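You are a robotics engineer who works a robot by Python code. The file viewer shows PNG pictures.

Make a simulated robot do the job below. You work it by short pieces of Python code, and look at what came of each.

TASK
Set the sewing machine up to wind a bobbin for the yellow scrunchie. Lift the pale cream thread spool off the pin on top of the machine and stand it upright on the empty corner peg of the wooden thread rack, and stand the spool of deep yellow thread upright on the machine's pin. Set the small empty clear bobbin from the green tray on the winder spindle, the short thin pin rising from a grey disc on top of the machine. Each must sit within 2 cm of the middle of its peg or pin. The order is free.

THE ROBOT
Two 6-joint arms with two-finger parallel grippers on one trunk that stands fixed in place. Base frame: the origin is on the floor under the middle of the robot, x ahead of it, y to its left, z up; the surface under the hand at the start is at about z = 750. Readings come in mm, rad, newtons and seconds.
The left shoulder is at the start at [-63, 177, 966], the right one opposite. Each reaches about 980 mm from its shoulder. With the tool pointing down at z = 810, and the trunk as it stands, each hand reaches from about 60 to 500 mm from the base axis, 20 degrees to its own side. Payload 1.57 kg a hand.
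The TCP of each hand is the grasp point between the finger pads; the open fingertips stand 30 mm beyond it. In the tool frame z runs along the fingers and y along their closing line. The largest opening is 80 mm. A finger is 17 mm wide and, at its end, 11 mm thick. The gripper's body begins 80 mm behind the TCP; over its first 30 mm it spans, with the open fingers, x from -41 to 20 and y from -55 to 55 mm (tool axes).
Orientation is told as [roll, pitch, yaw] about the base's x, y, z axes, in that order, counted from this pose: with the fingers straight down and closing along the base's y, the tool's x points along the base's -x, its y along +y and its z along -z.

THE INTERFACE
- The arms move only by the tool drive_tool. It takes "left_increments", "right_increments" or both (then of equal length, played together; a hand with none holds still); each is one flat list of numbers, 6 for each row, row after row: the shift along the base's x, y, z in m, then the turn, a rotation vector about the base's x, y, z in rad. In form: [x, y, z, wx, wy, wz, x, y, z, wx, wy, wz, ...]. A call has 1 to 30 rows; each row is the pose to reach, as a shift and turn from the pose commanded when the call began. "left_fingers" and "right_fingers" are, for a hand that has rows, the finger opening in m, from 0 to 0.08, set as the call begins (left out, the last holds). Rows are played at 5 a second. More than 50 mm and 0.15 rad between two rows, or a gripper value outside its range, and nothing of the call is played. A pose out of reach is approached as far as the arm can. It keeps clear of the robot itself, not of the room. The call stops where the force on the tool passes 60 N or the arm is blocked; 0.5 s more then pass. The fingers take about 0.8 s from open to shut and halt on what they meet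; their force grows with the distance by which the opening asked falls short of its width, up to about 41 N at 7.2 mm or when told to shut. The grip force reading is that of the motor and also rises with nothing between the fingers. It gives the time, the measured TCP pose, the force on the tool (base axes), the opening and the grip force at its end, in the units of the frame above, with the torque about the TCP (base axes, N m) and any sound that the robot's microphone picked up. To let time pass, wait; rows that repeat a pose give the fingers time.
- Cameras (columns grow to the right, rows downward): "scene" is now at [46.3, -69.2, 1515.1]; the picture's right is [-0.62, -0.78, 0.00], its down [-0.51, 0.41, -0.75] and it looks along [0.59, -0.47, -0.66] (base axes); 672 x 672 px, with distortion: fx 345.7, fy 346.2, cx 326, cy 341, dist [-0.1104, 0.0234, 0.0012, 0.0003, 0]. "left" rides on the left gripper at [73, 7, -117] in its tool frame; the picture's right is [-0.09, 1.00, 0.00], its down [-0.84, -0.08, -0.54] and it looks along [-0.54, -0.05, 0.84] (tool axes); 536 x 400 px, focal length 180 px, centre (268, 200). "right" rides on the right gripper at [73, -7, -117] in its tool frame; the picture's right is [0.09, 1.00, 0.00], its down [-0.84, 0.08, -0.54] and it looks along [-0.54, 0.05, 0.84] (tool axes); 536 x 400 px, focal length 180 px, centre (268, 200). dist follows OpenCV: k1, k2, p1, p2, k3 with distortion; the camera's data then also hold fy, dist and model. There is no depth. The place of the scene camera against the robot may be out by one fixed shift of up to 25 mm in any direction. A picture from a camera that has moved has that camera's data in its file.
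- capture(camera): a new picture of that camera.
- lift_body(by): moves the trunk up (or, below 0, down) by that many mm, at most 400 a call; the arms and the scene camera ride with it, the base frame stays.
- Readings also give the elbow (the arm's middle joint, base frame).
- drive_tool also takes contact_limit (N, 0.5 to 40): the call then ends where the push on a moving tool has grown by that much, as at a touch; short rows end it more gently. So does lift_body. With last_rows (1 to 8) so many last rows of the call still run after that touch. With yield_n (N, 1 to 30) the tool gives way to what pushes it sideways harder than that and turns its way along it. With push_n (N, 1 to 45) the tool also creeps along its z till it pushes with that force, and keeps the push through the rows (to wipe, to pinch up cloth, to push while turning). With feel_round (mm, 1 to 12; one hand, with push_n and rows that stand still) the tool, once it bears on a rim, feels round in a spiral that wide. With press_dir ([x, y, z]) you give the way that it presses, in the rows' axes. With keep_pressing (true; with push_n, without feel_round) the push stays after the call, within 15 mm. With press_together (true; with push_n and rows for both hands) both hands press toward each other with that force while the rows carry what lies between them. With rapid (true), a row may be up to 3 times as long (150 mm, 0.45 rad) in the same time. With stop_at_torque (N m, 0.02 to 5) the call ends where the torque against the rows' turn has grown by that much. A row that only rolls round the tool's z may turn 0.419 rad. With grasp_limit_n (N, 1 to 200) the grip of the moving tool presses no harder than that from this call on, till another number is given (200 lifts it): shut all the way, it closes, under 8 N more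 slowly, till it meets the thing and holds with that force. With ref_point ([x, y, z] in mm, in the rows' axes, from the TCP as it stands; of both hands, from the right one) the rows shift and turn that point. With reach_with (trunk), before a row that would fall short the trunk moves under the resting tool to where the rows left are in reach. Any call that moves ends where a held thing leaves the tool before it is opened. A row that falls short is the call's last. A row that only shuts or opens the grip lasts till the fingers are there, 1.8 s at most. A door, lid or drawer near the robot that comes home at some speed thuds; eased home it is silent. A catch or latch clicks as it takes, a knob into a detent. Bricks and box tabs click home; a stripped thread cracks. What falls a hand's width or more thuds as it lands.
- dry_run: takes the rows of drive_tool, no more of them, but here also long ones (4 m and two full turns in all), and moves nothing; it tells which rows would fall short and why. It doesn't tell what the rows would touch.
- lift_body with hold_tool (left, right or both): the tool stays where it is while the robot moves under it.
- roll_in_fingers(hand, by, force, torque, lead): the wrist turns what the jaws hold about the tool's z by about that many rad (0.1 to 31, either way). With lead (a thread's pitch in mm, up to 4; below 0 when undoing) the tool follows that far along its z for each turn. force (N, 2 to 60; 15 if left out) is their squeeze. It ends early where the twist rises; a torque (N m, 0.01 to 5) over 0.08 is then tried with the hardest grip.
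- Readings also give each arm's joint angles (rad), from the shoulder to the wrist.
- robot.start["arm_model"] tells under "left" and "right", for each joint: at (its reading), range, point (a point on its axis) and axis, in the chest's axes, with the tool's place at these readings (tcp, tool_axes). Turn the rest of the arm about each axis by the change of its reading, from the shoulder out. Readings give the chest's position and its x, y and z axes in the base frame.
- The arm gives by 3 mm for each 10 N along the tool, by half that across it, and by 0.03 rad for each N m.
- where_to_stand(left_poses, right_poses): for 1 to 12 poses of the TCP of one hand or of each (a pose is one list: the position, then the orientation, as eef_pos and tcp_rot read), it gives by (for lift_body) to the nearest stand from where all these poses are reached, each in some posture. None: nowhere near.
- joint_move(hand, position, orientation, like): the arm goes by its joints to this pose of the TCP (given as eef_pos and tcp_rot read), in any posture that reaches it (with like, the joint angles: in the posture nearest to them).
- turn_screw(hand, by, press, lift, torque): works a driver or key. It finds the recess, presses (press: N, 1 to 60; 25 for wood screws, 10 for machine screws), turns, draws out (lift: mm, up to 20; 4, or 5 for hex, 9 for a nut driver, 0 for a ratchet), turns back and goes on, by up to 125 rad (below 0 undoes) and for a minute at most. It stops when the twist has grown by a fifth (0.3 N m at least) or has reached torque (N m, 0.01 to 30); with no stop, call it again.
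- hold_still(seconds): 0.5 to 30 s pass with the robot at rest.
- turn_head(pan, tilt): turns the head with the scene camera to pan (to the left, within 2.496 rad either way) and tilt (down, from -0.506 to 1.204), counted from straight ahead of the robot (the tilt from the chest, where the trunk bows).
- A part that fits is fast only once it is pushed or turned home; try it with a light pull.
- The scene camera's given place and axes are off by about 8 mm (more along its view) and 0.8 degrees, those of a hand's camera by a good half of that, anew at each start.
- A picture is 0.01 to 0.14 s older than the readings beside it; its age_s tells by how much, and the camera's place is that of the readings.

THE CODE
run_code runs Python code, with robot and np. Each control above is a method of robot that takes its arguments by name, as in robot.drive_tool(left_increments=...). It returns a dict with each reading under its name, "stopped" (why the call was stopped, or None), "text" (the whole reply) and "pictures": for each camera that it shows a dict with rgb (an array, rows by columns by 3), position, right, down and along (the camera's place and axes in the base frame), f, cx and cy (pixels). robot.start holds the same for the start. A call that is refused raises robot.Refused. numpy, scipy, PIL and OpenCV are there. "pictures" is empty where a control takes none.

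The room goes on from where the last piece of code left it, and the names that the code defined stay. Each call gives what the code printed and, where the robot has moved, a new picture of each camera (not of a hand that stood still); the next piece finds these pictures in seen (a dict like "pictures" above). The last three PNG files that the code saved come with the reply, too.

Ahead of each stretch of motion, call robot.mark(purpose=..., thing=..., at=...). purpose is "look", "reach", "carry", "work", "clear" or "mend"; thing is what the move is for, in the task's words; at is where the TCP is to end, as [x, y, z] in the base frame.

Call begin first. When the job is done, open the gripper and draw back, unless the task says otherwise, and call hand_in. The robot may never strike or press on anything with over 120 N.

Request:
begin()

```text
The code runs in /workdir/runs/start0.
time: 0.0
left_eef_pos: [348.7, -25.6, 1268.6]
left_tcp_rot: [0.001, 0.0, 0.0]
left_ft_force: [0.3, 0.0, -0.9]
left_wrist_torque: [-0.02, 0.02, 0.01]
left_width: 79.9
left_grasp_force: 0.1
left_joint angles: [-0.56, 0.25, 0.0, 0.668, -0.086, 1.435, 0.565]
left_elbow: [62.9, 131.9, 1285.5]
right_eef_pos: [280.9, -397.2, 1294.1]
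right_tcp_rot: [0.0, 0.0, 0.0]
right_ft_force: [0.8, 0.8, -1.5]
right_wrist_torque: [0.03, -0.04, 0.02]
right_width: 79.8
right_grasp_force: 0.0
right_joint angles: [0.719, 0.143, 0.0, 0.628, 0.106, 1.45, -0.726]
right_elbow: [27.8, -211.0, 1296.4]
trunk travel left (down, up): [-250.0, 78.0]
chest position: [-92.0, 0.5, 970.5]
chest axes: [[0.9871, 0.0002, -0.1601], [-0.0002, 1.0, 0.0], [0.1601, 0.0, 0.9871]]
head pan, tilt: [-0.674, 0.717]
at 0 s; pictures: scene, right, left
```

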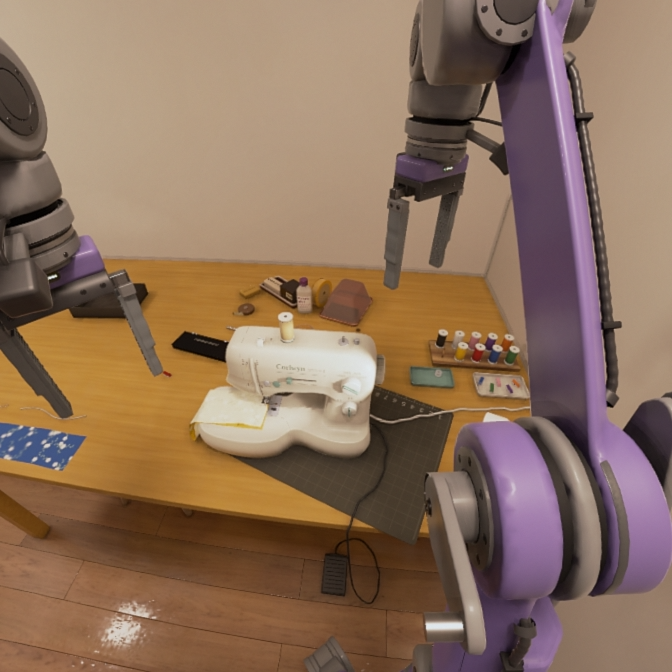

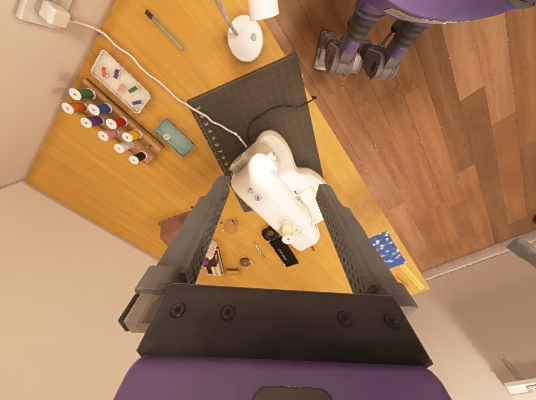

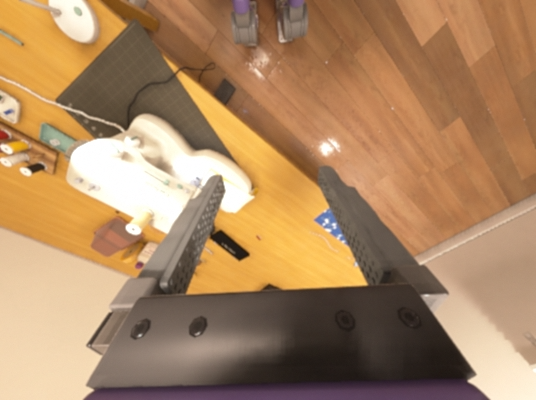

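```python
import numpy as np, cv2
from PIL import Image
S=robot.start
print(S.keys())
for k,p in S['pictures'].items():
    print(k,{a:(b if a!='rgb' else b.shape) for a,b in p.items()})
print(S['arm_model'])
def crop(p,x0,y0,x1,y1,s,name):
    im=Image.fromarray(p['rgb'][y0:y1,x0:x1]).resize(((x1-x0)*s,(y1-y0)*s),Image.BICUBIC); im.save(name)
P0=S['pictures']
crop(P0['scene'],390,310,550,430,7,'a.png')
crop(P0['scene'],190,290,400,470,5,'b.png')
crop(P0['right'],50,40,330,270,4,'c.png')
```

```text
dict_keys(['stopped', 'text', 'time', 'left_eef_pos', 'left_tcp_rot', 'left_ft_force', 'left_wrist_torque', 'left_width', 'left_grasp_force', 'left_joint angles', 'left_elbow', 'right_eef_pos', 'right_tcp_rot', 'right_ft_force', 'right_wrist_torque', 'right_width', 'right_grasp_force', 'right_joint angles', 'right_elbow', 'trunk travel left (down, up)', 'chest position', 'chest axes', 'head pan, tilt', 'pictures', 'arm_model'])
scene {'position': array([  46.3,  -69.2, 1515.1]), 'right': array([-0.6238, -0.7816,  0.    ]), 'down': array([-0.5139,  0.4101, -0.7535]), 'along': array([ 0.5889, -0.47  , -0.6575]), 'f': 345.7, 'cx': 326.0, 'cy': 341.0, 'fy': 346.2, 'dist': array([-0.1104,  0.0234,  0.0012,  0.0003,  0.    ]), 'model': 'radial', 'age_s': 0.05, 'rgb': (672, 672, 3)}
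right {'position': array([ 208.6, -404. , 1410.3]), 'right': array([-0.0943,  0.9955,  0.001 ]), 'down': array([0.837 , 0.0788, 0.5415]), 'along': array([ 0.539 ,  0.0519, -0.8407]), 'f': 180.3, 'cx': 268.0, 'cy': 200.0, 'age_s': 0.03, 'rgb': (400, 536, 3)}
left {'position': array([ 276.9,  -18.8, 1385.2]), 'right': array([ 9.250e-02,  9.957e-01, -2.000e-04]), 'down': array([ 0.8364, -0.0775,  0.5426]), 'along': array([ 0.5402, -0.0503, -0.84  ]), 'f': 180.3, 'cx': 268.0, 'cy': 200.0, 'age_s': 0.053, 'rgb': (400, 536, 3)}
{'left': {'at': [-0.55955, 0.24976, 0.0, 0.66933, -0.08587, 1.43466, 0.56566], 'range': [[-2.25147, 2.25147], [-0.90757, 1.46608], [0.0, 0.0], [0.48869, 2.9147], [-2.86234, 2.86234], [-2.00713, 2.00713], [-3.00197, 3.00197]], 'point': [[30.0, 176.6, -161.9], [30.0, 176.6, 0.0], [51.6, 163.1, 99.8], [101.9, 131.5, 332.6], [268.5, 27.2, 581.0], [353.2, -25.9, 581.0], [363.6, -25.9, 516.8]], 'axis': [[0.0, 0.0, 1.0], [0.0, 0.0, 0.0], [0.0, 0.0, 0.0], [0.0, 0.0, 0.0], [-0.8475, 0.5308, 0.0], [0.5289, 0.8444, 0.0858], [-0.1601, 0.0, 0.9871]], 'slides': [False, False, False, False, False, False, False], 'tcp': [388.4, -25.9, 363.8], 'tool_axes': [[-0.9871, -0.0002, -0.1601], [-0.0002, 1.0, 0.0], [0.1601, 0.0, -0.9871]]}, 'right': {'at': [0.71925, 0.14224, 0.0, 0.62902, 0.10664, 1.44985, -0.72588], 'range': [[-2.25147, 2.25147], [-0.90757, 1.46608], [0.0, 0.0], [0.48869, 2.9147], [-2.86234, 2.86234], [-2.00713, 2.00713], [-3.00197, 3.00197]], 'point': [[30.0, -176.6, -161.9], [30.0, -176.6, 0.0], [41.0, -186.2, 101.9], [66.6, -208.6, 339.7], [206.8, -331.4, 595.9], [282.1, -397.3, 595.9], [292.5, -397.3, 531.8]], 'axis': [[0.0, 0.0, -1.0], [0.0, 0.0, 0.0], [0.0, 0.0, 0.0], [0.0, 0.0, 0.0], [0.7523, -0.6588, 0.0], [0.655, 0.7481, 0.1064], [0.1603, 0.0, -0.9871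]], 'slides': [False, False, False, False, False, False, False], 'tcp': [317.3, -397.3, 378.8], 'tool_axes': [[-0.9871, -0.0001, -0.1603], [-0.0002, 1.0, 0.0], [0.1603, 0.0, -0.9871]]}}
at 0 s; pictures: a.png, b.png, c.png
```

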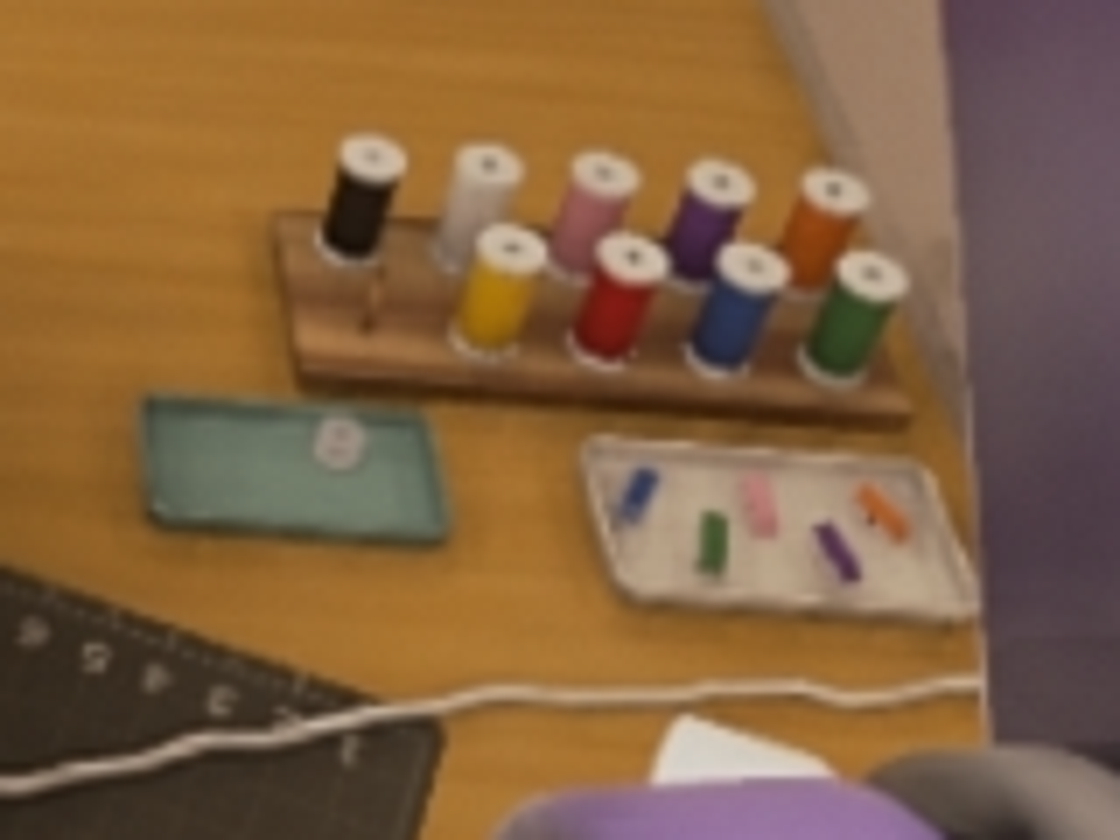

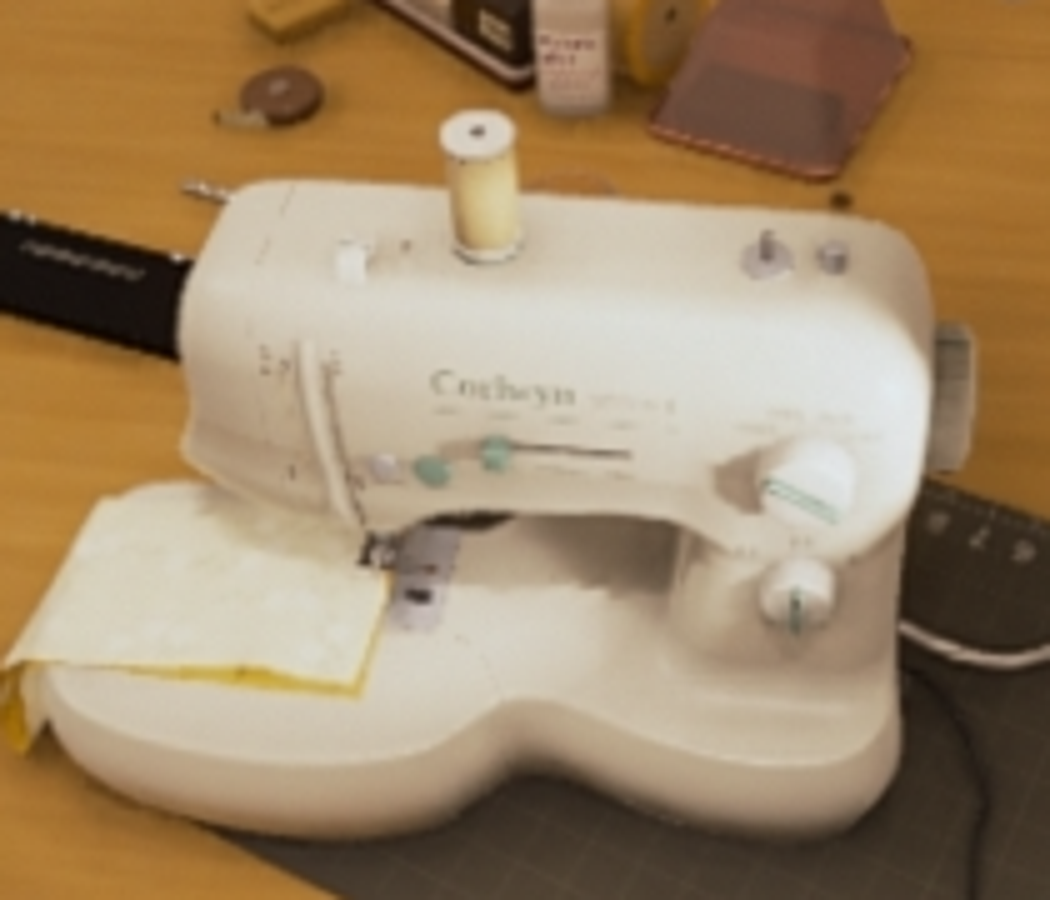

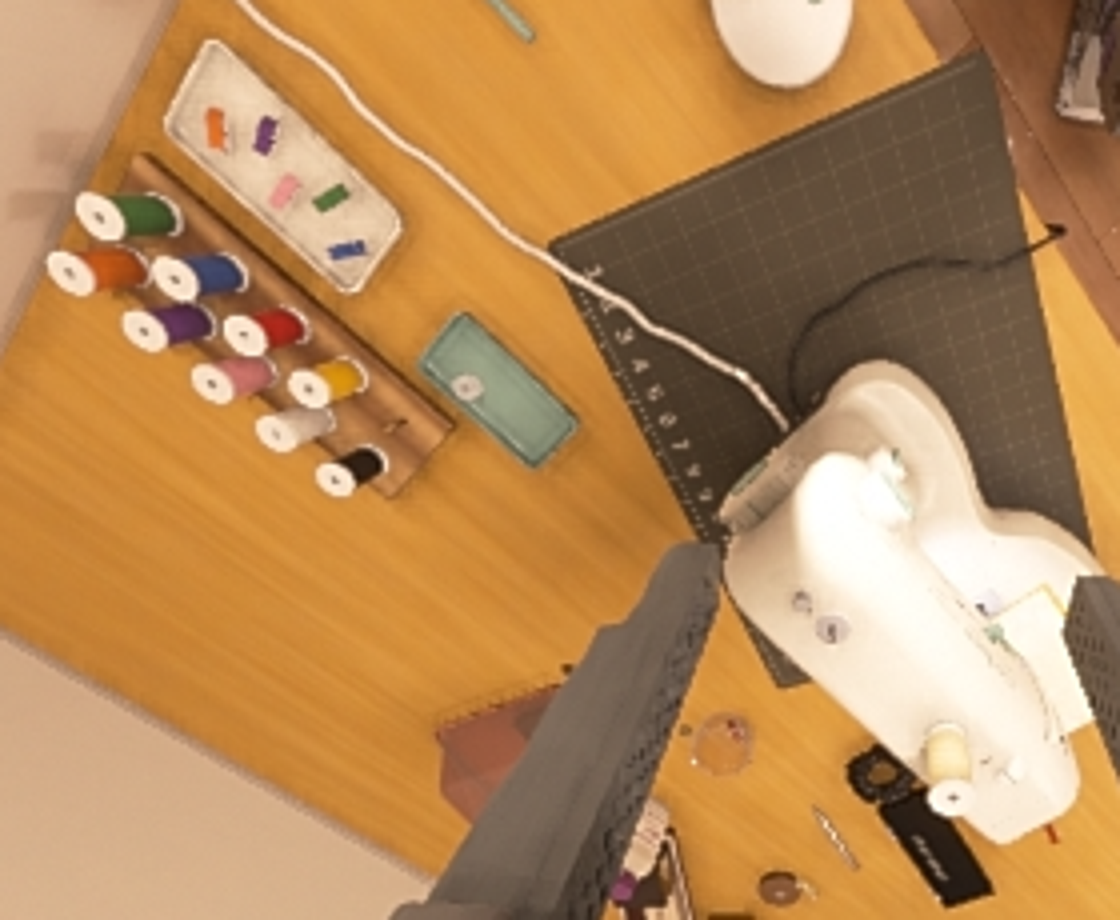

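```python
from scipy.spatial.transform import Rotation as Rot
from scipy.optimize import least_squares
def ray(p,u,v):
    if 'dist' in p:
        K=np.array([[p['f'],0,p['cx']],[0,p.get('fy',p['f']),p['cy']],[0,0,1.]])
        x,y=cv2.undistortPoints(np.array([[[u,v]]],float),K,np.array(p['dist'],float))[0,0]
    else:
        x,y=(u-p['cx'])/p['f'],(v-p['cy'])/p['f']
    d=np.array(p['along'])+x*np.array(p['right'])+y*np.array(p['down'])
    return np.array(p['position'],float),d/np.linalg.norm(d)
def proj(p,X):
    d=np.array(X,float)-p['position']
    c=np.array([d@p['right'],d@p['down'],d@p['along']])
    x,y=c[0]/c[2],c[1]/c[2]
    if 'dist' in p:
        k1,k2,p1,p2,k3=p['dist'];r2=x*x+y*y;k=1+k1*r2+k2*r2*r2+k3*r2**3
        x,y=x*k+2*p1*x*y+p2*(r2+2*x*x), y*k+p1*(r2+2*y*y)+2*p2*x*y
    return np.array([p['cx']+p['f']*x,p['cy']+p.get('fy',p['f'])*y])
def tri(obs):
    A=np.zeros((3,3));b=np.zeros(3);R=[]
    for p,u,v in obs:
        o,d=ray(p,u,v);M=np.eye(3)-np.outer(d,d);A+=M;b+=M@o;R.append((o,M))
    X=np.linalg.solve(A,b)
    return X.round(1),[round(float(np.linalg.norm(M@(X-o))),1) for o,M in R]
def onz(p,u,v,z):
    o,d=ray(p,u,v);return (o+d*(z-o[2])/d[2]).round(1)
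def uc(x0,y0,s,u,v): return (x0+(u+.5)/s-.5,y0+(v+.5)/s-.5)
sc,rc,lc=P0['scene'],P0['right'],P0['left']
A=lambda u,v:(sc,*uc(390,310,7,u,v)); B=lambda u,v:(sc,*uc(190,290,5,u,v)); C=lambda u,v:(rc,*uc(50,40,4,u,v))
pts={'cream top':[B(478,132),C(952,797)],'spindle base':[B(768,260),C(832,629)],'stop':[B(834,252),C(802,601)],
'yellow top':[A(511,248),C(309,388)],'black top':[A(372,157),C(335,479)],'white':[A(489,164),C(276,432)],'red':[A(632,257),C(245,334)],'green':[A(871,274),C(99,217)],'orange':[A(835,189),C(68,273)],
'peg base':[A(368,328),C(404,423)],'bobbin':[A(339,440),C(467,387)],'mat corner':[A(442,725),C(553,244)],'tray c':[A(446,541),C(465,313)],'tray c2':[A(142,399),C(535,467)]}
for k,o in pts.items(): print(k,tri(o))
crop(lc,0,100,260,290,4,'a.png')
```

```text
cream top (array([ 495.2, -332.5, 1123.3]), [3.9, 3.9])
spindle base (array([ 416. , -406.6, 1077.7]), [0.1, 0.1])
stop (array([ 396.2, -422.9, 1085.7]), [0.8, 0.8])
yellow top (array([ 355.3, -772.9,  910.6]), [8.2, 8.2])
black top (array([ 416.9, -767.6,  918.7]), [6.5, 6.5])
white (array([ 384.3, -796.2,  921.5]), [7.8, 7.8])
red (array([ 323.5, -805.1,  909.8]), [9.6, 9.6])
green (array([ 263.4, -882.2,  898. ]), [12.6, 12.6])
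orange (array([ 296.2, -908.2,  906.2]), [12.3, 12.3])
peg base (array([ 389.5, -745.5,  861. ]), [8.9, 8.9])
bobbin (array([ 363.2, -699.2,  847.8]), [7.6, 7.6])
mat corner (array([ 260.5, -627.6,  833.7]), [9.4, 9.4])
tray c (array([ 310.6, -695.9,  838.4]), [9.8, 9.8])
tray c2 (array([ 422.6, -655.4,  850.6]), [5.2, 5.2])
at 0 s; pictures: a.png
```

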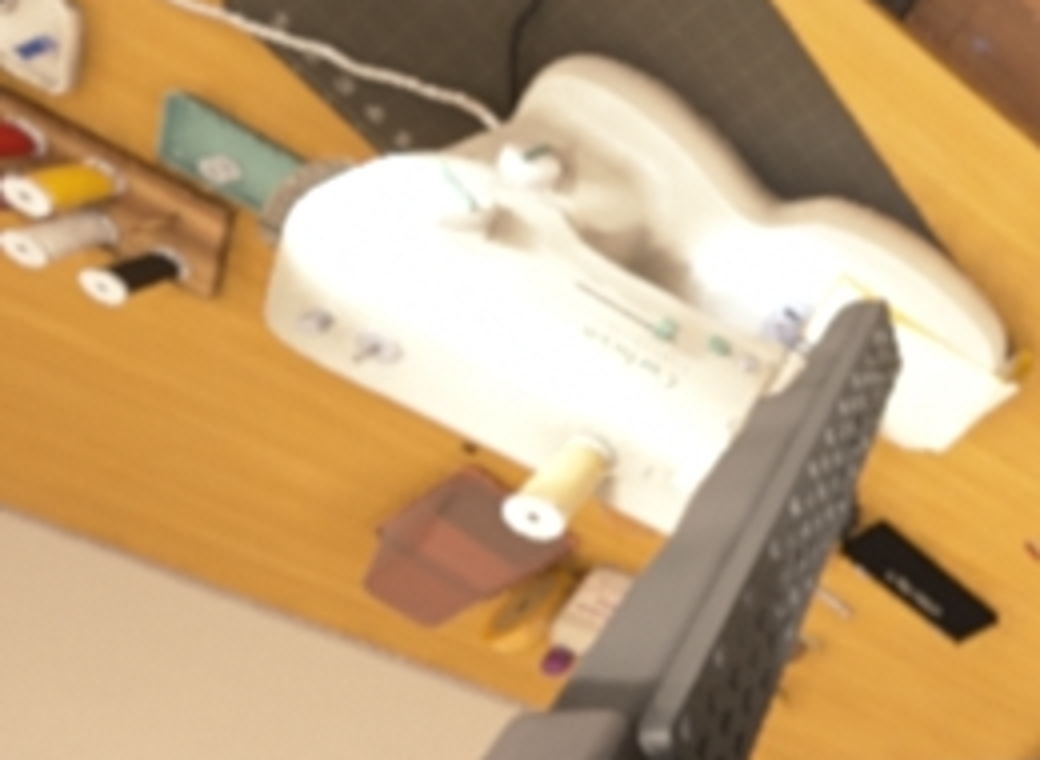

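```python
D=lambda u,v:(lc,*uc(0,100,4,u,v))
add={'cream top':D(533,517),'spindle base':D(378,347),'stop':D(315,322),'yellow top':D(24,195),'black top':D(103,286),'white':D(24,248),'peg base':D(176,220),'bobbin':D(219,170),'tray c':D(173,92)}
for k,o in add.items():
    pts[k]=pts[k][:2]+[o]
    print(k,tri(pts[k]),tri([pts[k][1],o]),tri([pts[k][0],o]))
```

```text
cream top (array([ 507.6, -331.4, 1107.2]), [11.6, 2.3, 9.6]) (array([ 509.8, -328. , 1099.3]), [2.5, 2.5]) (array([ 521.9, -344.5, 1093.6]), [9.9, 9.9])
spindle base (array([ 427.3, -409.1, 1056.4]), [11.1, 2.8, 10.3]) (array([ 429.7, -406.3, 1048.1]), [4.0, 4.0]) (array([ 435.7, -423.7, 1041.9]), [9.9, 9.9])
stop (array([ 408.2, -426.8, 1062.1]), [12.2, 2.4, 10.9]) (array([ 410.5, -424.4, 1052.3]), [3.6, 3.6]) (array([ 416.2, -441.7, 1048.4]), [10.9, 10.9])
yellow top (array([ 368.8, -806.5,  867. ]), [14.2, 9.0, 11.0]) (array([ 371.2, -803.1,  860.4]), [7.0, 7.0]) (array([ 373.7, -843. ,  841.3]), [10.5, 10.5])
black top (array([ 440.2, -809.5,  866.1]), [14.3, 7.8, 10.9]) (array([ 443.1, -807. ,  858.7]), [6.0, 6.0]) (array([ 450.8, -851. ,  836.7]), [10.4, 10.4])
white (array([ 405.4, -842.5,  867.3]), [15.2, 8.6, 11.1]) (array([ 408.1, -839. ,  860.3]), [6.2, 6.2]) (array([ 414.2, -887. ,  837.5]), [10.9, 10.9])
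peg base (array([ 406.2, -776.9,  814.5]), [14.7, 9.5, 9.8]) (array([ 409.5, -772. ,  809.4]), [6.1, 6.1]) (array([ 416.2, -823.5,  776.9]), [9.2, 9.2])
bobbin (array([ 374.4, -721.4,  807.8]), [13.7, 8.4, 11.1]) (array([ 377.3, -719.4,  799.2]), [6.9, 6.9]) (array([ 379.5, -753.2,  779.7]), [10.5, 10.5])
tray c (array([ 316.6, -712.8,  806.3]), [13.8, 10.4, 9.7]) (array([ 319.6, -708.2,  801.6]), [7.2, 7.2]) (array([ 318.6, -746.5,  776.6]), [9.1, 9.1])
at 0 s; pictures: none, as the robot has not moved
```

```python
def show(p,x0,y0,x1,y1,s,name,marks=(),grid=0):
    im=np.array(Image.fromarray(p['rgb'][y0:y1,x0:x1]).resize(((x1-x0)*s,(y1-y0)*s),Image.BICUBIC))
    for X in marks:
        u,v=proj(p,X) if len(X)==3 else X
        cv2.circle(im,(int(round((u-x0+.5)*s-.5)),int(round((v-y0+.5)*s-.5))),3,(255,0,0),-1)
    Image.fromarray(im).save(name)
R0=np.diag([-1.,1,-1])
def toolR(rpy): return Rot.from_euler('xyz',rpy).as_matrix()@R0
def tips(pos,rpy,w):
    R=toolR(rpy);return [np.array(pos)+R@np.array([x,sg*y,30]) for sg in(1,-1) for x in(-8.5,8.5) for y in(w/2,w/2+11)]
tr=tips(S['right_eef_pos'],S['right_tcp_rot'],80);tl=tips(S['left_eef_pos'],S['left_tcp_rot'],80)
show(sc,360,170,480,310,7,'a.png',tr)
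show(sc,20,300,200,440,6,'b.png',tl)
show(rc,180,150,380,260,6,'c.png',tr)
```

```text
at 0 s; pictures: a.png, b.png, c.png
```

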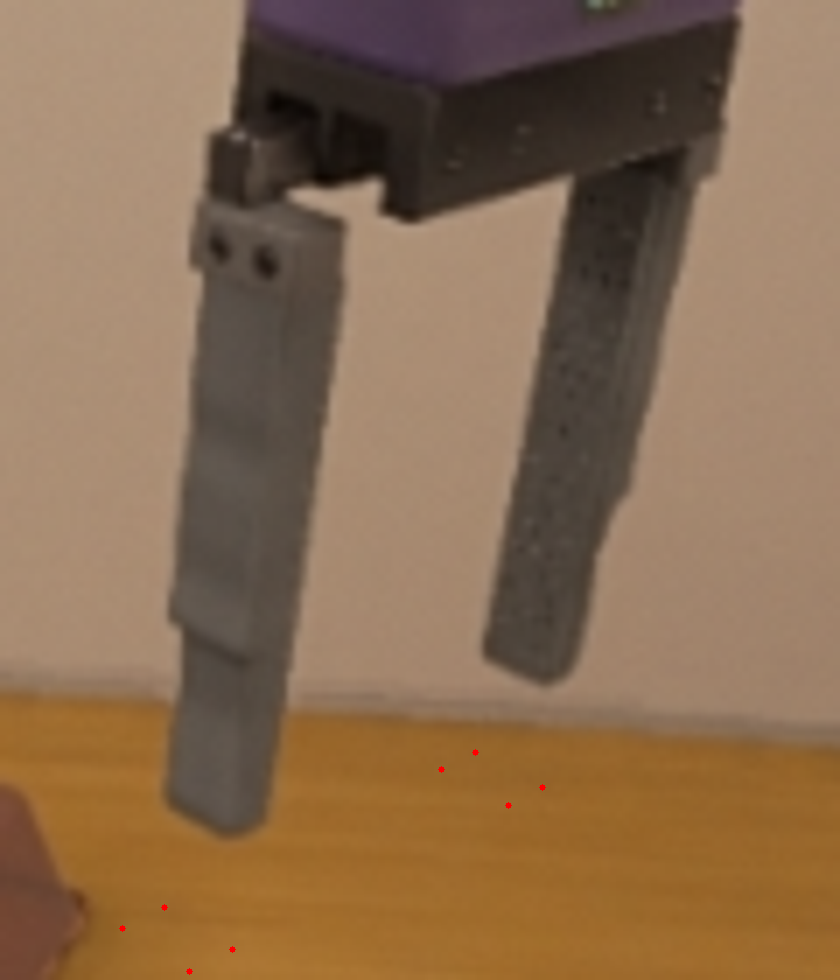

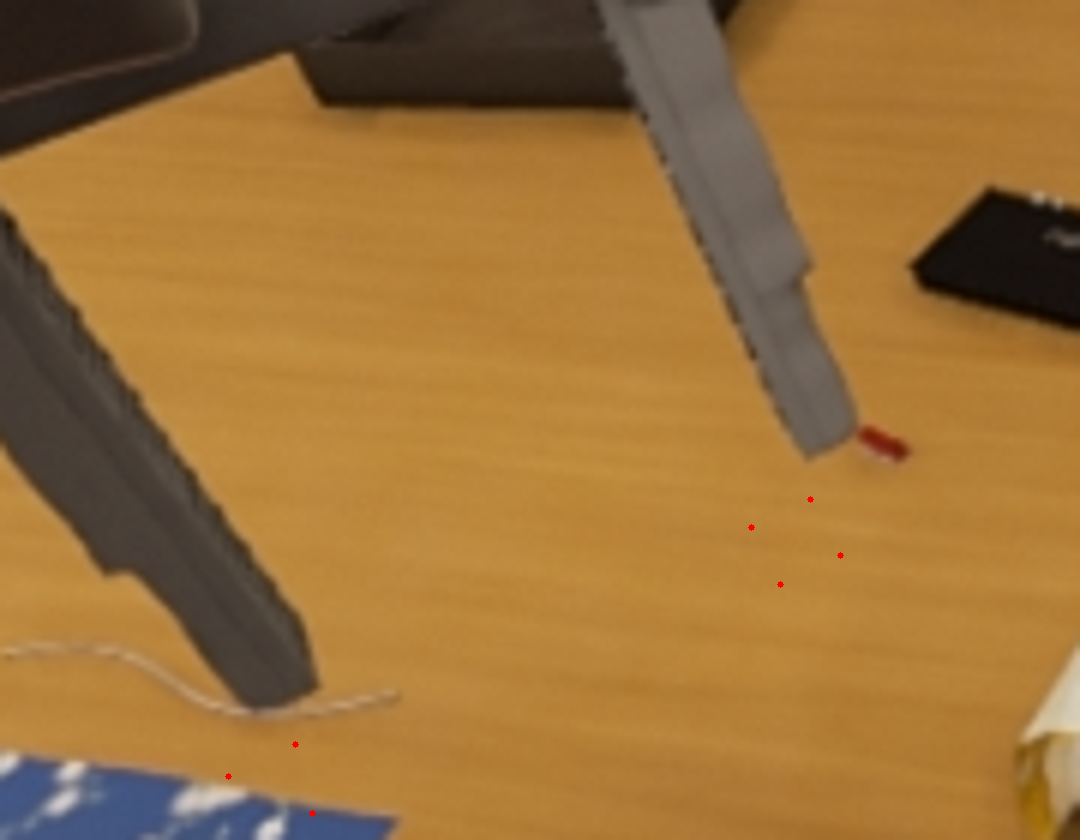

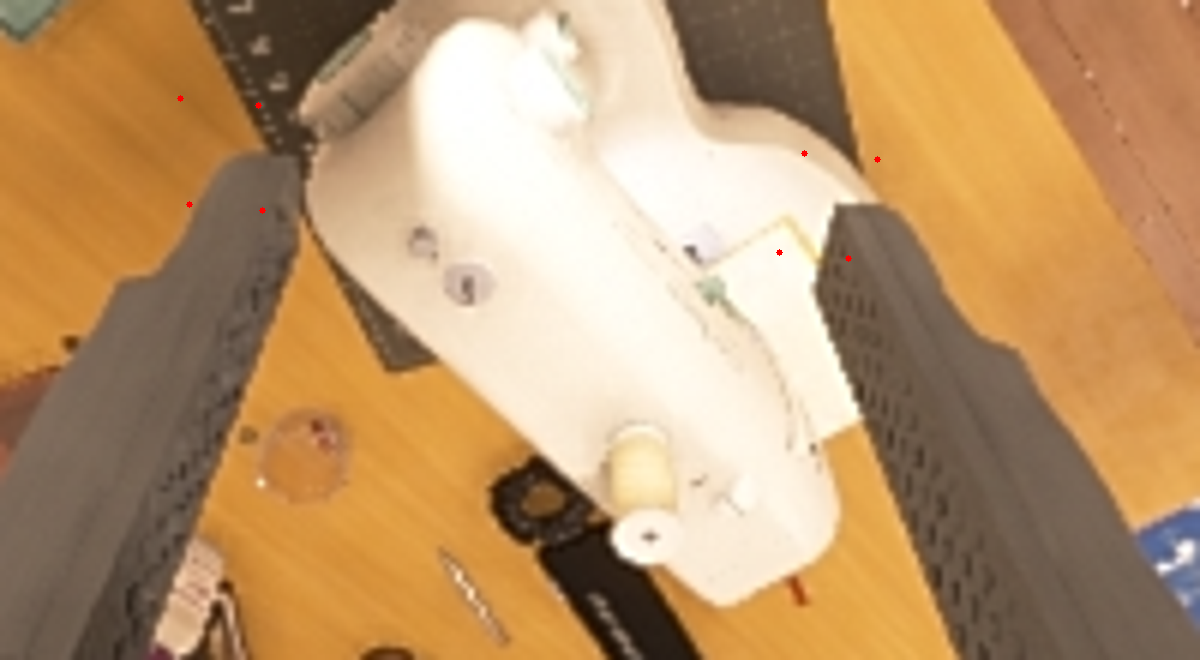

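```python
show(lc,180,150,380,260,6,'a.png',tl)
show(rc,180,0,400,150,5,'b.png')
show(sc,280,400,480,620,5,'c.png')
```

```text
at 0 s; pictures: a.png, b.png, c.png
```

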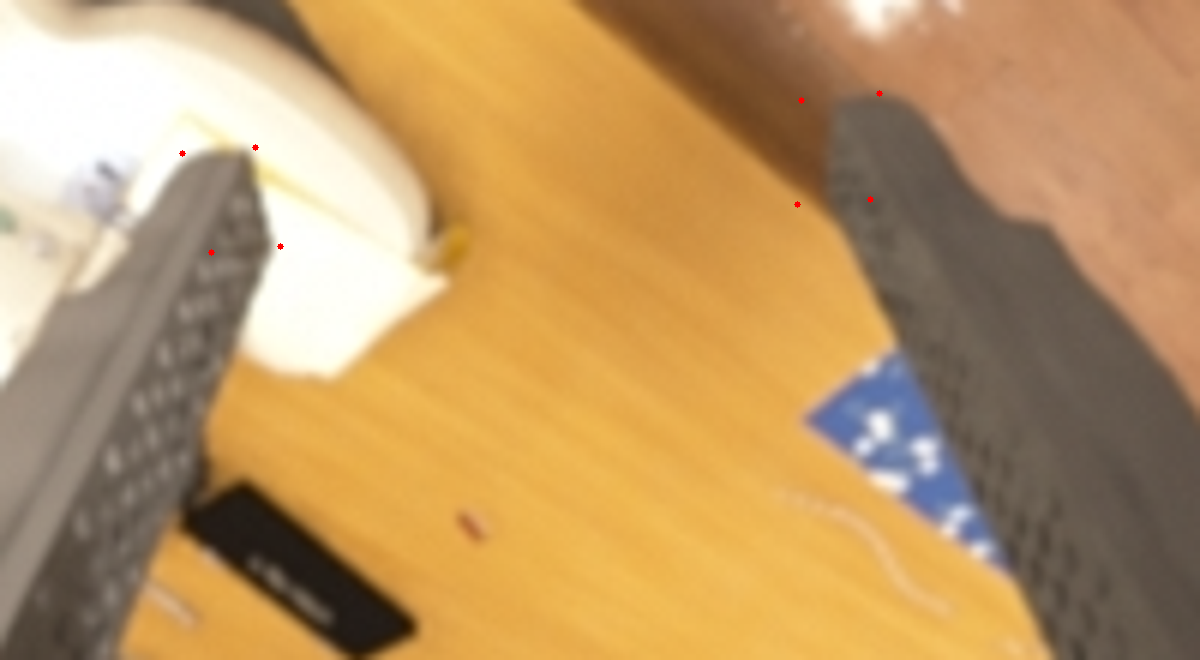

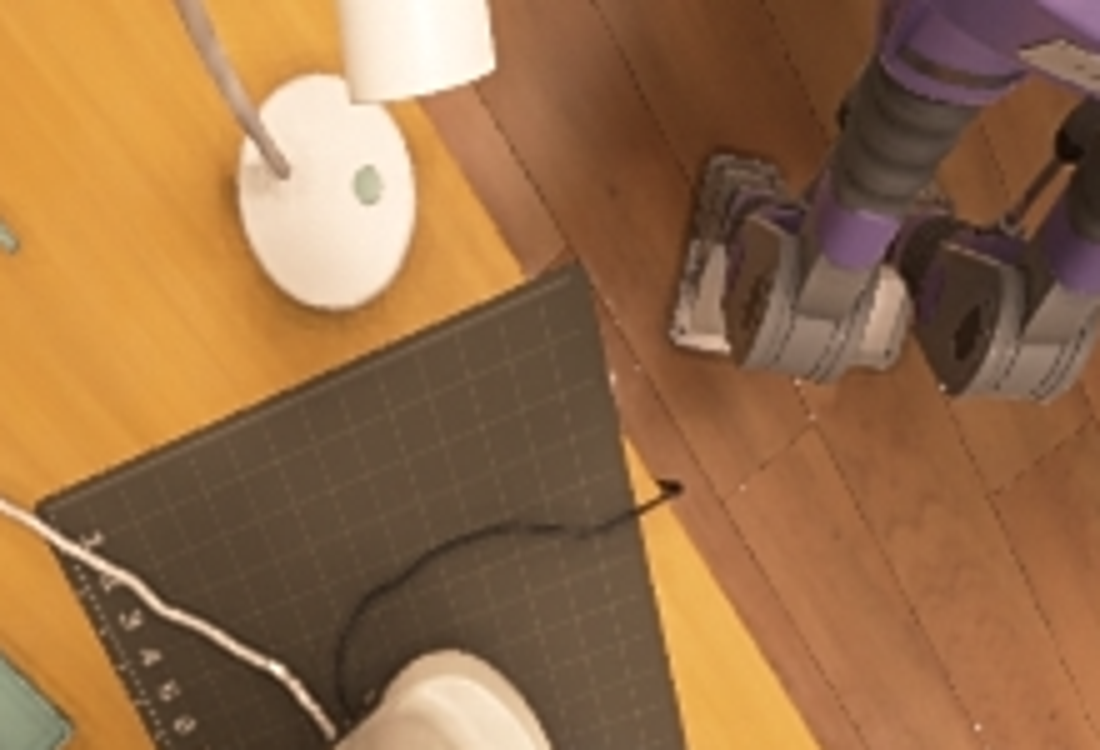

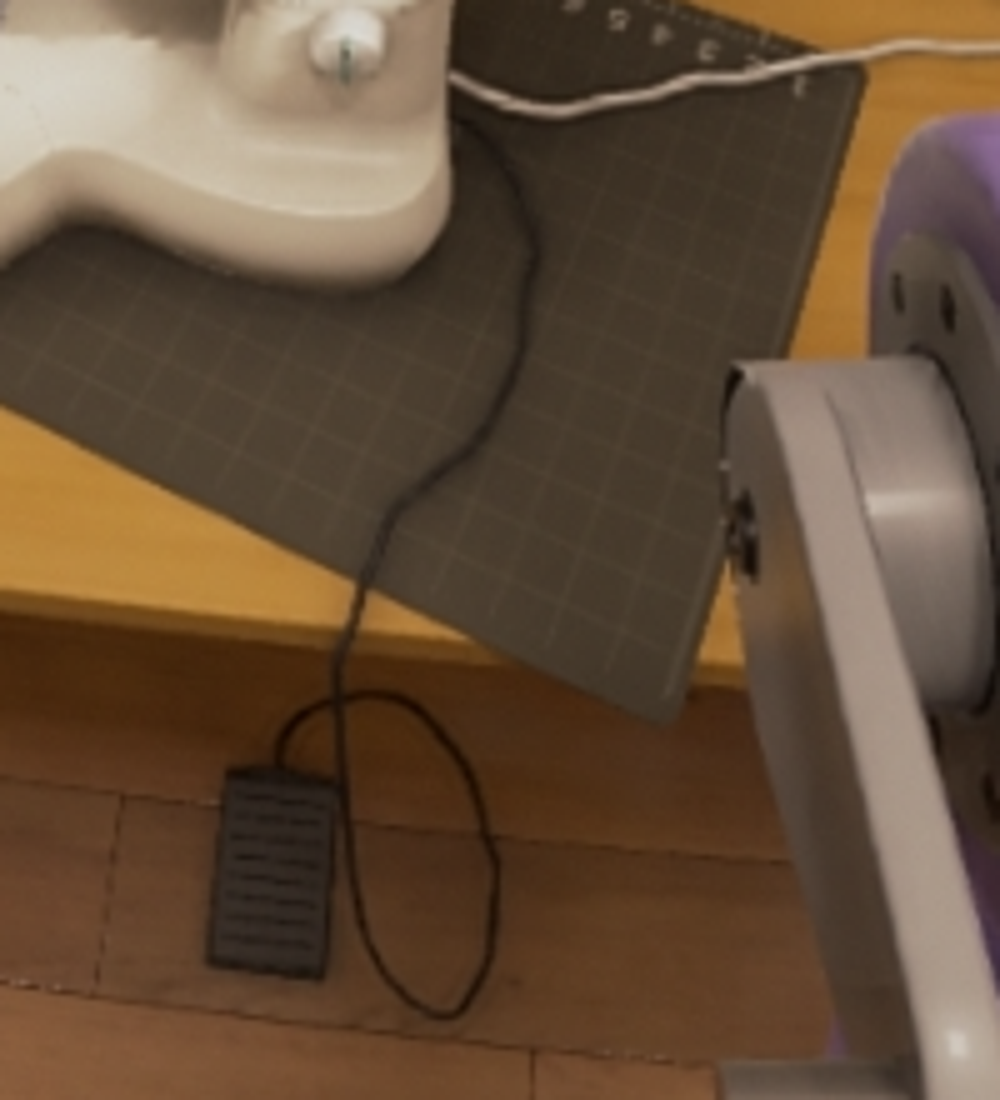

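```python
for k,p in P0.items(): p['cam']=k
CI={'scene':0,'right':1,'left':2}
def corr(p,cal):
    c=cal[6*CI[p['cam']]:6*CI[p['cam']]+6]
    M=np.array([p['right'],p['down'],p['along']],float).T
    U,_,Vt=np.linalg.svd(M);M=U@Vt
    M2=M@Rot.from_rotvec(c[3:]*1e-3).as_matrix()
    q=dict(p);q['position']=np.array(p['position'],float)+M@c[:3]
    q['right'],q['down'],q['along']=M2.T
    return q
E=lambda u,v:(rc,*uc(180,0,5,u,v)); F=lambda u,v:(sc,*uc(280,400,5,u,v))
G=lambda u,v:(rc,*uc(180,150,6,u,v)); H=lambda u,v:(lc,*uc(180,150,6,u,v))
I_=lambda u,v:(sc,*uc(360,170,7,u,v)); J=lambda u,v:(sc,*uc(20,300,6,u,v))
pts['mat near']=[E(574,259),F(672,728)]
pts['redbit']=[G(797,590),H(472,526),J(884,444)]
pts['blk c1']=[H(415,630),J(988,187)]
pts['blk c2']=[H(357,660),J(988,187)]; del pts['blk c2']
pts['blk c1']=[H(415,630),J(912,267)]
pts['blue c']=[H(805,420),J(396,820)]
pts['cloth c']=[G(789,217),H(186,116),B(360,697)]
pts['slider']=[G(711,290),D(667,328),B(496,452)]
pts['dot']=[G(70,343),D(470,448),B(841,201)]
def tp(side,x,y,z=30,st=S): return np.array(st[side+'_eef_pos'])+toolR(st[side+'_tcp_rot'])@np.array([x,y,z])
known=[(G(297,157),tp('right',7.2,-40)),(G(297,245),tp('right',-7.2,-40)),(G(836,205),tp('right',7.2,40)),(G(815,290),tp('right',-7.2,40)),
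(H(249,150),tp('left',7.2,-40)),(H(272,238),tp('left',-7.2,-40)),(H(833,100),tp('left',7.2,40)),(H(827,190),tp('left',-7.2,40)),
(I_(230,838),tp('right',7.2,50)),(I_(166,803),tp('right',-7.2,50)),(I_(484,658),tp('right',-7.2,-40)),(I_(548,688),tp('right',7.2,-40)),
(J(808,458),tp('left',7.2,-40)),(J(316,686),tp('left',-7.2,40))]
table=['mat corner','mat near','redbit','blue c','dot']
def BA(pts,known,cal0=None,verbose=True):
    names=list(pts)
    X0=np.array([tri(pts[n])[0] for n in names])
    sig=np.array([15,15,15,10,10,10]+[4,4,4,6,6,6]*2,float)
    def res(x):
        cal=x[:18];X=x[18:].reshape(-1,3);r=[cal/sig];cache={}
        def cp(p):
            if id(p) not in cache: cache[id(p)]=corr(p,cal)
            return cache[id(p)]
        for n,Xi in zip(names,X):
            for p,u,v in pts[n]: r.append((proj(cp(p),Xi)-(u,v))/0.5)
        for (p,u,v),Xi in known: r.append((proj(cp(p),Xi)-(u,v))/1.0)
        zs=np.array([X[names.index(n),2] for n in table if n in names]); r.append((zs-zs.mean())/3)
        return np.concatenate(r)
    s=least_squares(res,np.r_[np.zeros(18) if cal0 is None else cal0,X0.ravel()],loss='soft_l1')
    cal=s.x[:18];X=dict(zip(names,s.x[18:].reshape(-1,3)))
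    if verbose:
        print(cal.reshape(3,6).round(1))
        for n in names: print(n,X[n].round(1),[round(float(np.linalg.norm(proj(corr(p,cal),X[n])-(u,v))),1) for p,u,v in pts[n]])
        print([(proj(corr(p,cal),Xi)-(u,v)).round(1).tolist() for (p,u,v),Xi in known])
    return cal,X
cal,X=BA(pts,known)
```

```text
[[ -6.9  20.3   4.5  -3.8  -0.8   2.5]
 [ -3.4  -5.   -1.7   8.3 -11.3   2.9]
 [ -2.7  -0.5   9.2  -1.3   6.9  -1.2]]
cream top [ 518.9 -334.1 1083.3] [0.3, 0.2, 0.2]
spindle base [ 437.  -416.3 1027.7] [0.1, 0.2, 0.0]
stop [ 417.7 -435.1 1032.5] [0.8, 0.4, 0.2]
yellow top [ 380.6 -853.2  811.3] [0.3, 0.2, 0.2]
black top [ 458.5 -858.4  808.6] [0.1, 0.1, 0.1]
white [ 421.4 -895.5  808.4] [0.2, 0.1, 0.2]
red [ 343.7 -890.5  810.8] [0.1, 0.1]
green [ 271.6 -969.6  806.9] [0.1, 0.0]
orange [  311.9 -1011.7   805.9] [0.0, 0.0]
peg base [ 420.5 -820.1  755.7] [0.7, 0.4, 0.5]
bobbin [ 385.4 -758.2  751.2] [0.0, 0.0, 0.0]
mat corner [ 267.  -671.3  744.3] [0.7, 1.0]
tray c [ 322.8 -746.5  752.8] [0.8, 0.4, 0.5]
tray c2 [ 454.  -708.9  753.4] [0.1, 0.2]
mat near [ 113.4 -342.2  738.1] [0.5, 0.3]
redbit [ 901.1 -119.3  742.2] [0.2, 0.3, 0.2]
blk c1 [ 958.4 -170.9  794.9] [0.1, 0.0]
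blue c [816.5 141.4 741.6] [0.2, 0.1]
cloth c [ 499.3 -228.2  819.3] [0.2, 0.8, 0.4]
slider [ 471.3 -299.7  961. ] [0.1, 0.5, 0.3]
dot [ 692.6 -716.4  740.6] [0.3, 0.0, 0.3]
[[0.0, 0.5], [0.5, 0.0], [-0.2, -0.3], [-0.3, -0.8], [0.5, -0.5], [0.4, -0.2], [-0.5, -0.2], [-0.5, 0.5], [0.3, 0.1], [1.0, 0.2], [0.2, -0.3], [-0.6, -0.5], [-0.7, 0.8], [-0.1, -9.2]]
at 0 s; pictures: none, as the robot has not moved
```

```python
known=known[:-1]
cal,X=BA(pts,known,verbose=False)
def cc(o): return (corr(o[0],cal),o[1],o[2])
def ctri(os): return tri([cc(o) for o in os])
print('lamp base',onz(*cc(E(327,190)),760), onz(*cc((lc,75,20)),760))
print('white patch',[onz(*cc(A(683,716)),z) for z in (742,900,1000,1100)])
print(ctri([A(683,716),E(352,102)]),ctri([A(683,716),E(494,70)]))
print('head',[onz(*cc(E(420,60)),z) for z in (742,900,1000,1100)])
show(lc,0,0,200,120,5,'a.png');show(rc,0,0,330,120,4,'b.png')
def pose(p,az,tilt,roll=0):
    # az: heading of approach, tilt from vertical (outward), roll about tool z
    R=Rot.from_euler('z',az,degrees=True).as_matrix()@Rot.from_euler('y',-tilt,degrees=True).as_matrix()@R0@Rot.from_euler('z',roll,degrees=True).as_matrix()
    return np.array(p,float),R
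def rpy(R): return Rot.from_matrix(R@R0.T).as_euler('xyz')
def plist(P): return [float(a) for a in list(P[0])+list(rpy(P[1]))]
for name,p in [('yellow',[381,-853,810]),('peg',[420,-820,810]),('bob',[385,-758,775]),('cream',[519,-334,1080]),('spin',[437,-416,1060])]:
    for t in (0,15,30,45,60):
        az=np.degrees(np.arctan2(p[1]+177,p[0]+63))
        r=robot.where_to_stand(right_poses=[plist(pose(p,az,t))])
        print(name,t,round(az),r['text'][:200])
```

```text
lamp base [  99.  -485.1  760. ] [ 109.2 -482.9  760. ]
white patch [array([ 209.1, -754.9,  742. ]), array([ 174.1, -608.7,  900. ]), array([ 151.9, -516.3, 1000. ]), array([ 129.8, -423.8, 1100. ])]
(array([ 133.4, -440.2, 1082.4]), [0.4, 0.4]) (array([ 129. , -405.9, 1116.9]), [3.6, 3.6])
head [array([  40.2, -439.3,  742. ]), array([  78.9, -431.8,  900. ]), array([ 103.5, -427.1, 1000. ]), array([ 128. , -422.4, 1100. ])]
yellow 0 -57 by: None
yellow 15 -57 by: None
yellow 30 -57 by: 0.0
yellow 45 -57 by: 0.0
yellow 60 -57 by: 0.0
peg 0 -53 by: None
peg 15 -53 by: None
peg 30 -53 by: 0.0
peg 45 -53 by: 0.0
peg 60 -53 by: 0.0
bob 0 -52 by: None
bob 15 -52 by: 0.0
bob 30 -52 by: 0.0
bob 45 -52 by: 0.0
bob 60 -52 by: 0.0
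cream 0 -15 by: 0.0
cream 15 -15 by: 0.0
cream 30 -15 by: 0.0
cream 45 -15 by: 0.0
cream 60 -15 by: 0.0
spin 0 -26 by: 0.0
spin 15 -26 by: 0.0
spin 30 -26 by: 0.0
spin 45 -26 by: 0.0
spin 60 -26 by: 0.0
at 0 s; pictures: scene, a.png, b.png
```

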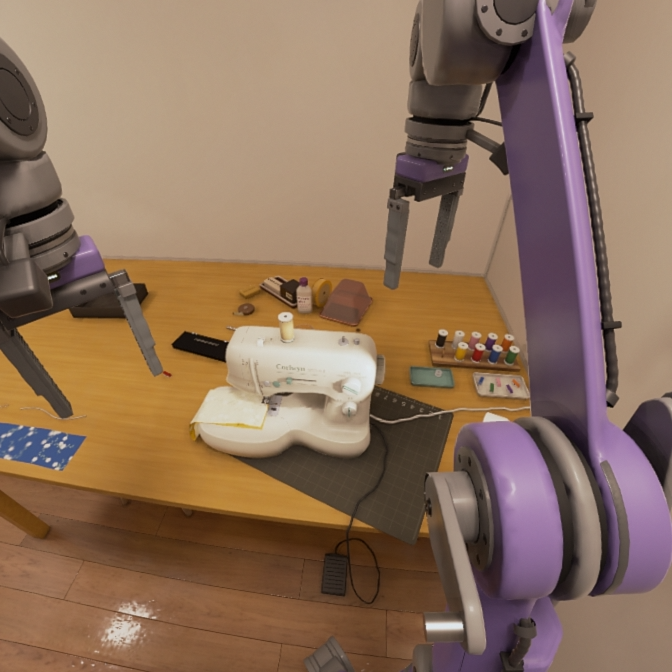

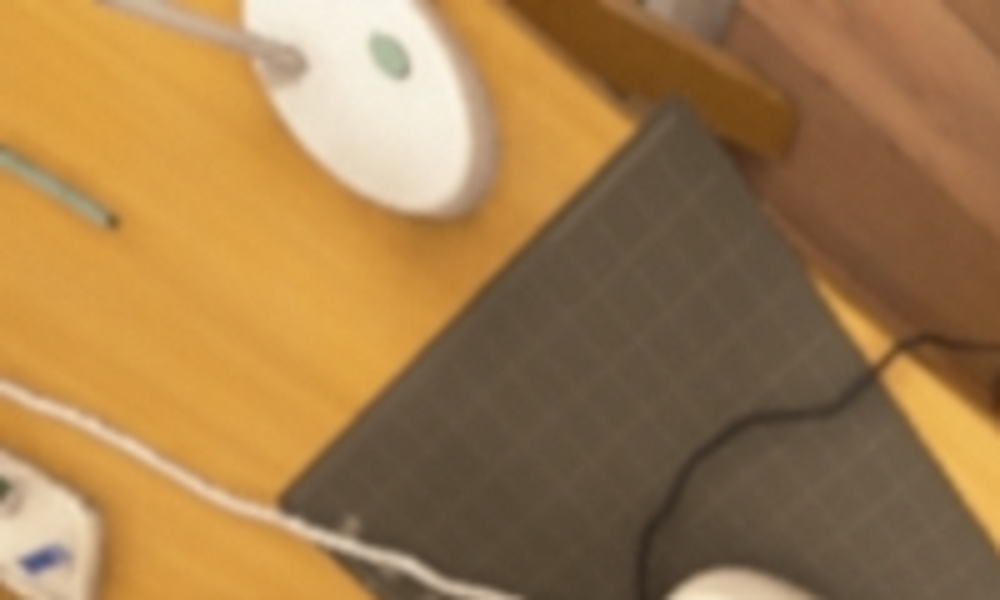

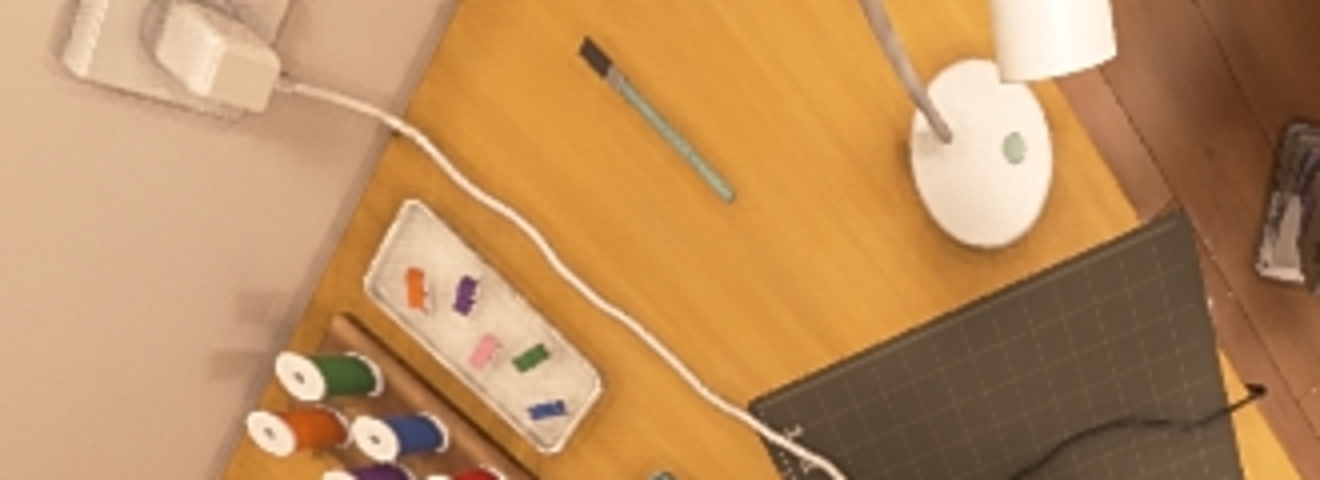

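```python
from scipy.spatial.transform import Slerp
last=S
def cur(r=None):
    r=r or last
    return np.array(r['right_eef_pos'],float),toolR(r['right_tcp_rot'])
def path(P,ways,step=35.,rstep=0.11,ease=True,n=None):
    # smooth path through waypoints, returns list of poses
    Ps=[P]+list(ways)
    seg=[max(np.linalg.norm(b[0]-a[0])/step,Rot.from_matrix(b[1]@a[1].T).magnitude()/rstep,1e-6) for a,b in zip(Ps,Ps[1:])]
    T=np.r_[0,np.cumsum(seg)]
    sl=Slerp(T,Rot.from_matrix([p[1] for p in Ps]));pp=np.array([p[0] for p in Ps])
    N=n or int(np.ceil(T[-1]*(1.25 if ease else 1)-1e-6)) or 1
    s=np.arange(1,N+1)/N
    if ease and N>3: s=s-0.25*np.sin(2*np.pi*s)/(2*np.pi)
    out=[]
    for t in np.clip(s*T[-1],0,T[-1]):
        out.append((np.array([np.interp(t,T,pp[:,i]) for i in range(3)]),sl(t).as_matrix()))
    return out
def rows(P,poses):
    o=[]
    for p,R in poses: o+=list((p-P[0])/1000)+list(Rot.from_matrix(R@P[1].T).as_rotvec())
    return [float(a) for a in o]
def brief(r):
    for k in ('stopped','time','right_eef_pos','right_tcp_rot','right_ft_force','right_wrist_torque','right_width','right_grasp_force','right_joint angles','right_elbow','chest position'):
        print(k,r.get(k),end=' | ')
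    print()
def go(ways,step=35.,rstep=0.11,ease=True,n=None,dry=False,**kw):
    global last
    P=cur();ps=path(P,ways,step,rstep,ease,n)
    if dry:
        print(len(ps),robot.dry_run(right_increments=rows(P,ps))['text']);return
    last=robot.drive_tool(right_increments=rows(P,ps),**kw);brief(last)
    return last
def back(P,d): return (P[0]-P[1][:,2]*d,P[1])
def snap(cam):
    p=robot.capture(camera=cam)['pictures'][cam];p['cam']=cam;return p
TILT=40
gc=back(pose([519,-334,1058],-15,TILT),15)
pre=back(gc,95)
print(pre[0]);go([pre],dry=True)
robot.mark(purpose='reach',thing='pale cream thread spool',at=pre[0].tolist())
go([pre],right_fingers=0.055)
st1=last;s1=snap('scene');r1=snap('right')
```

```text
[ 450.70263317 -315.69977571 1142.26488874]
9 every row is in reach
stopped None | time 2.3 | right_eef_pos [452.5, -313.2, 1140.5] | right_tcp_rot [-0.004, -0.699, -0.258] | right_ft_force [0.0, -0.6, -0.6] | right_wrist_torque [0.02, 0.0, 0.01] | right_width 54.8 | right_grasp_force 0.1 | right_joint angles [0.304, -0.222, 0.0, 1.365, 0.087, 0.719, -0.066] | right_elbow [-82.8, -152.8, 1308.4] | chest position [-92.0, 0.5, 970.5] |
at 2 s; pictures: scene, right
```

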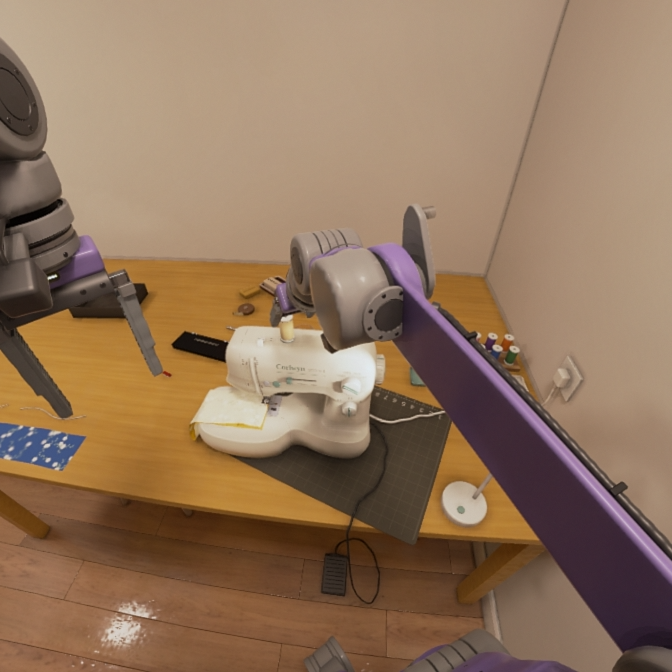

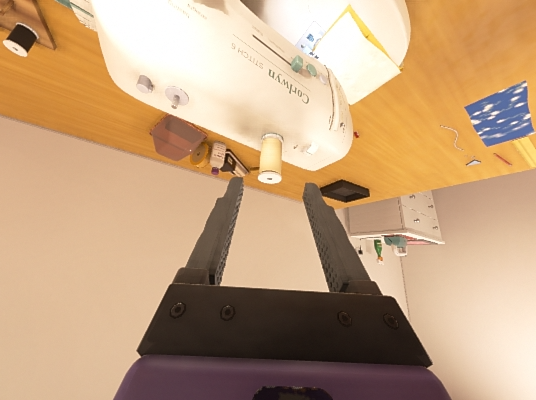

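```python
robot.hold_still
rr=robot.capture(camera='right');print({k:v for k,v in rr.items() if k not in('pictures','text')})
show(r1,240,120,300,195,14,'a.png');show(r1,125,65,205,120,14,'b.png');show(s1,420,330,620,560,5,'c.png')
```

```text
{'stopped': None, 'taken': ''}
at 2 s; pictures: a.png, b.png, c.png
```

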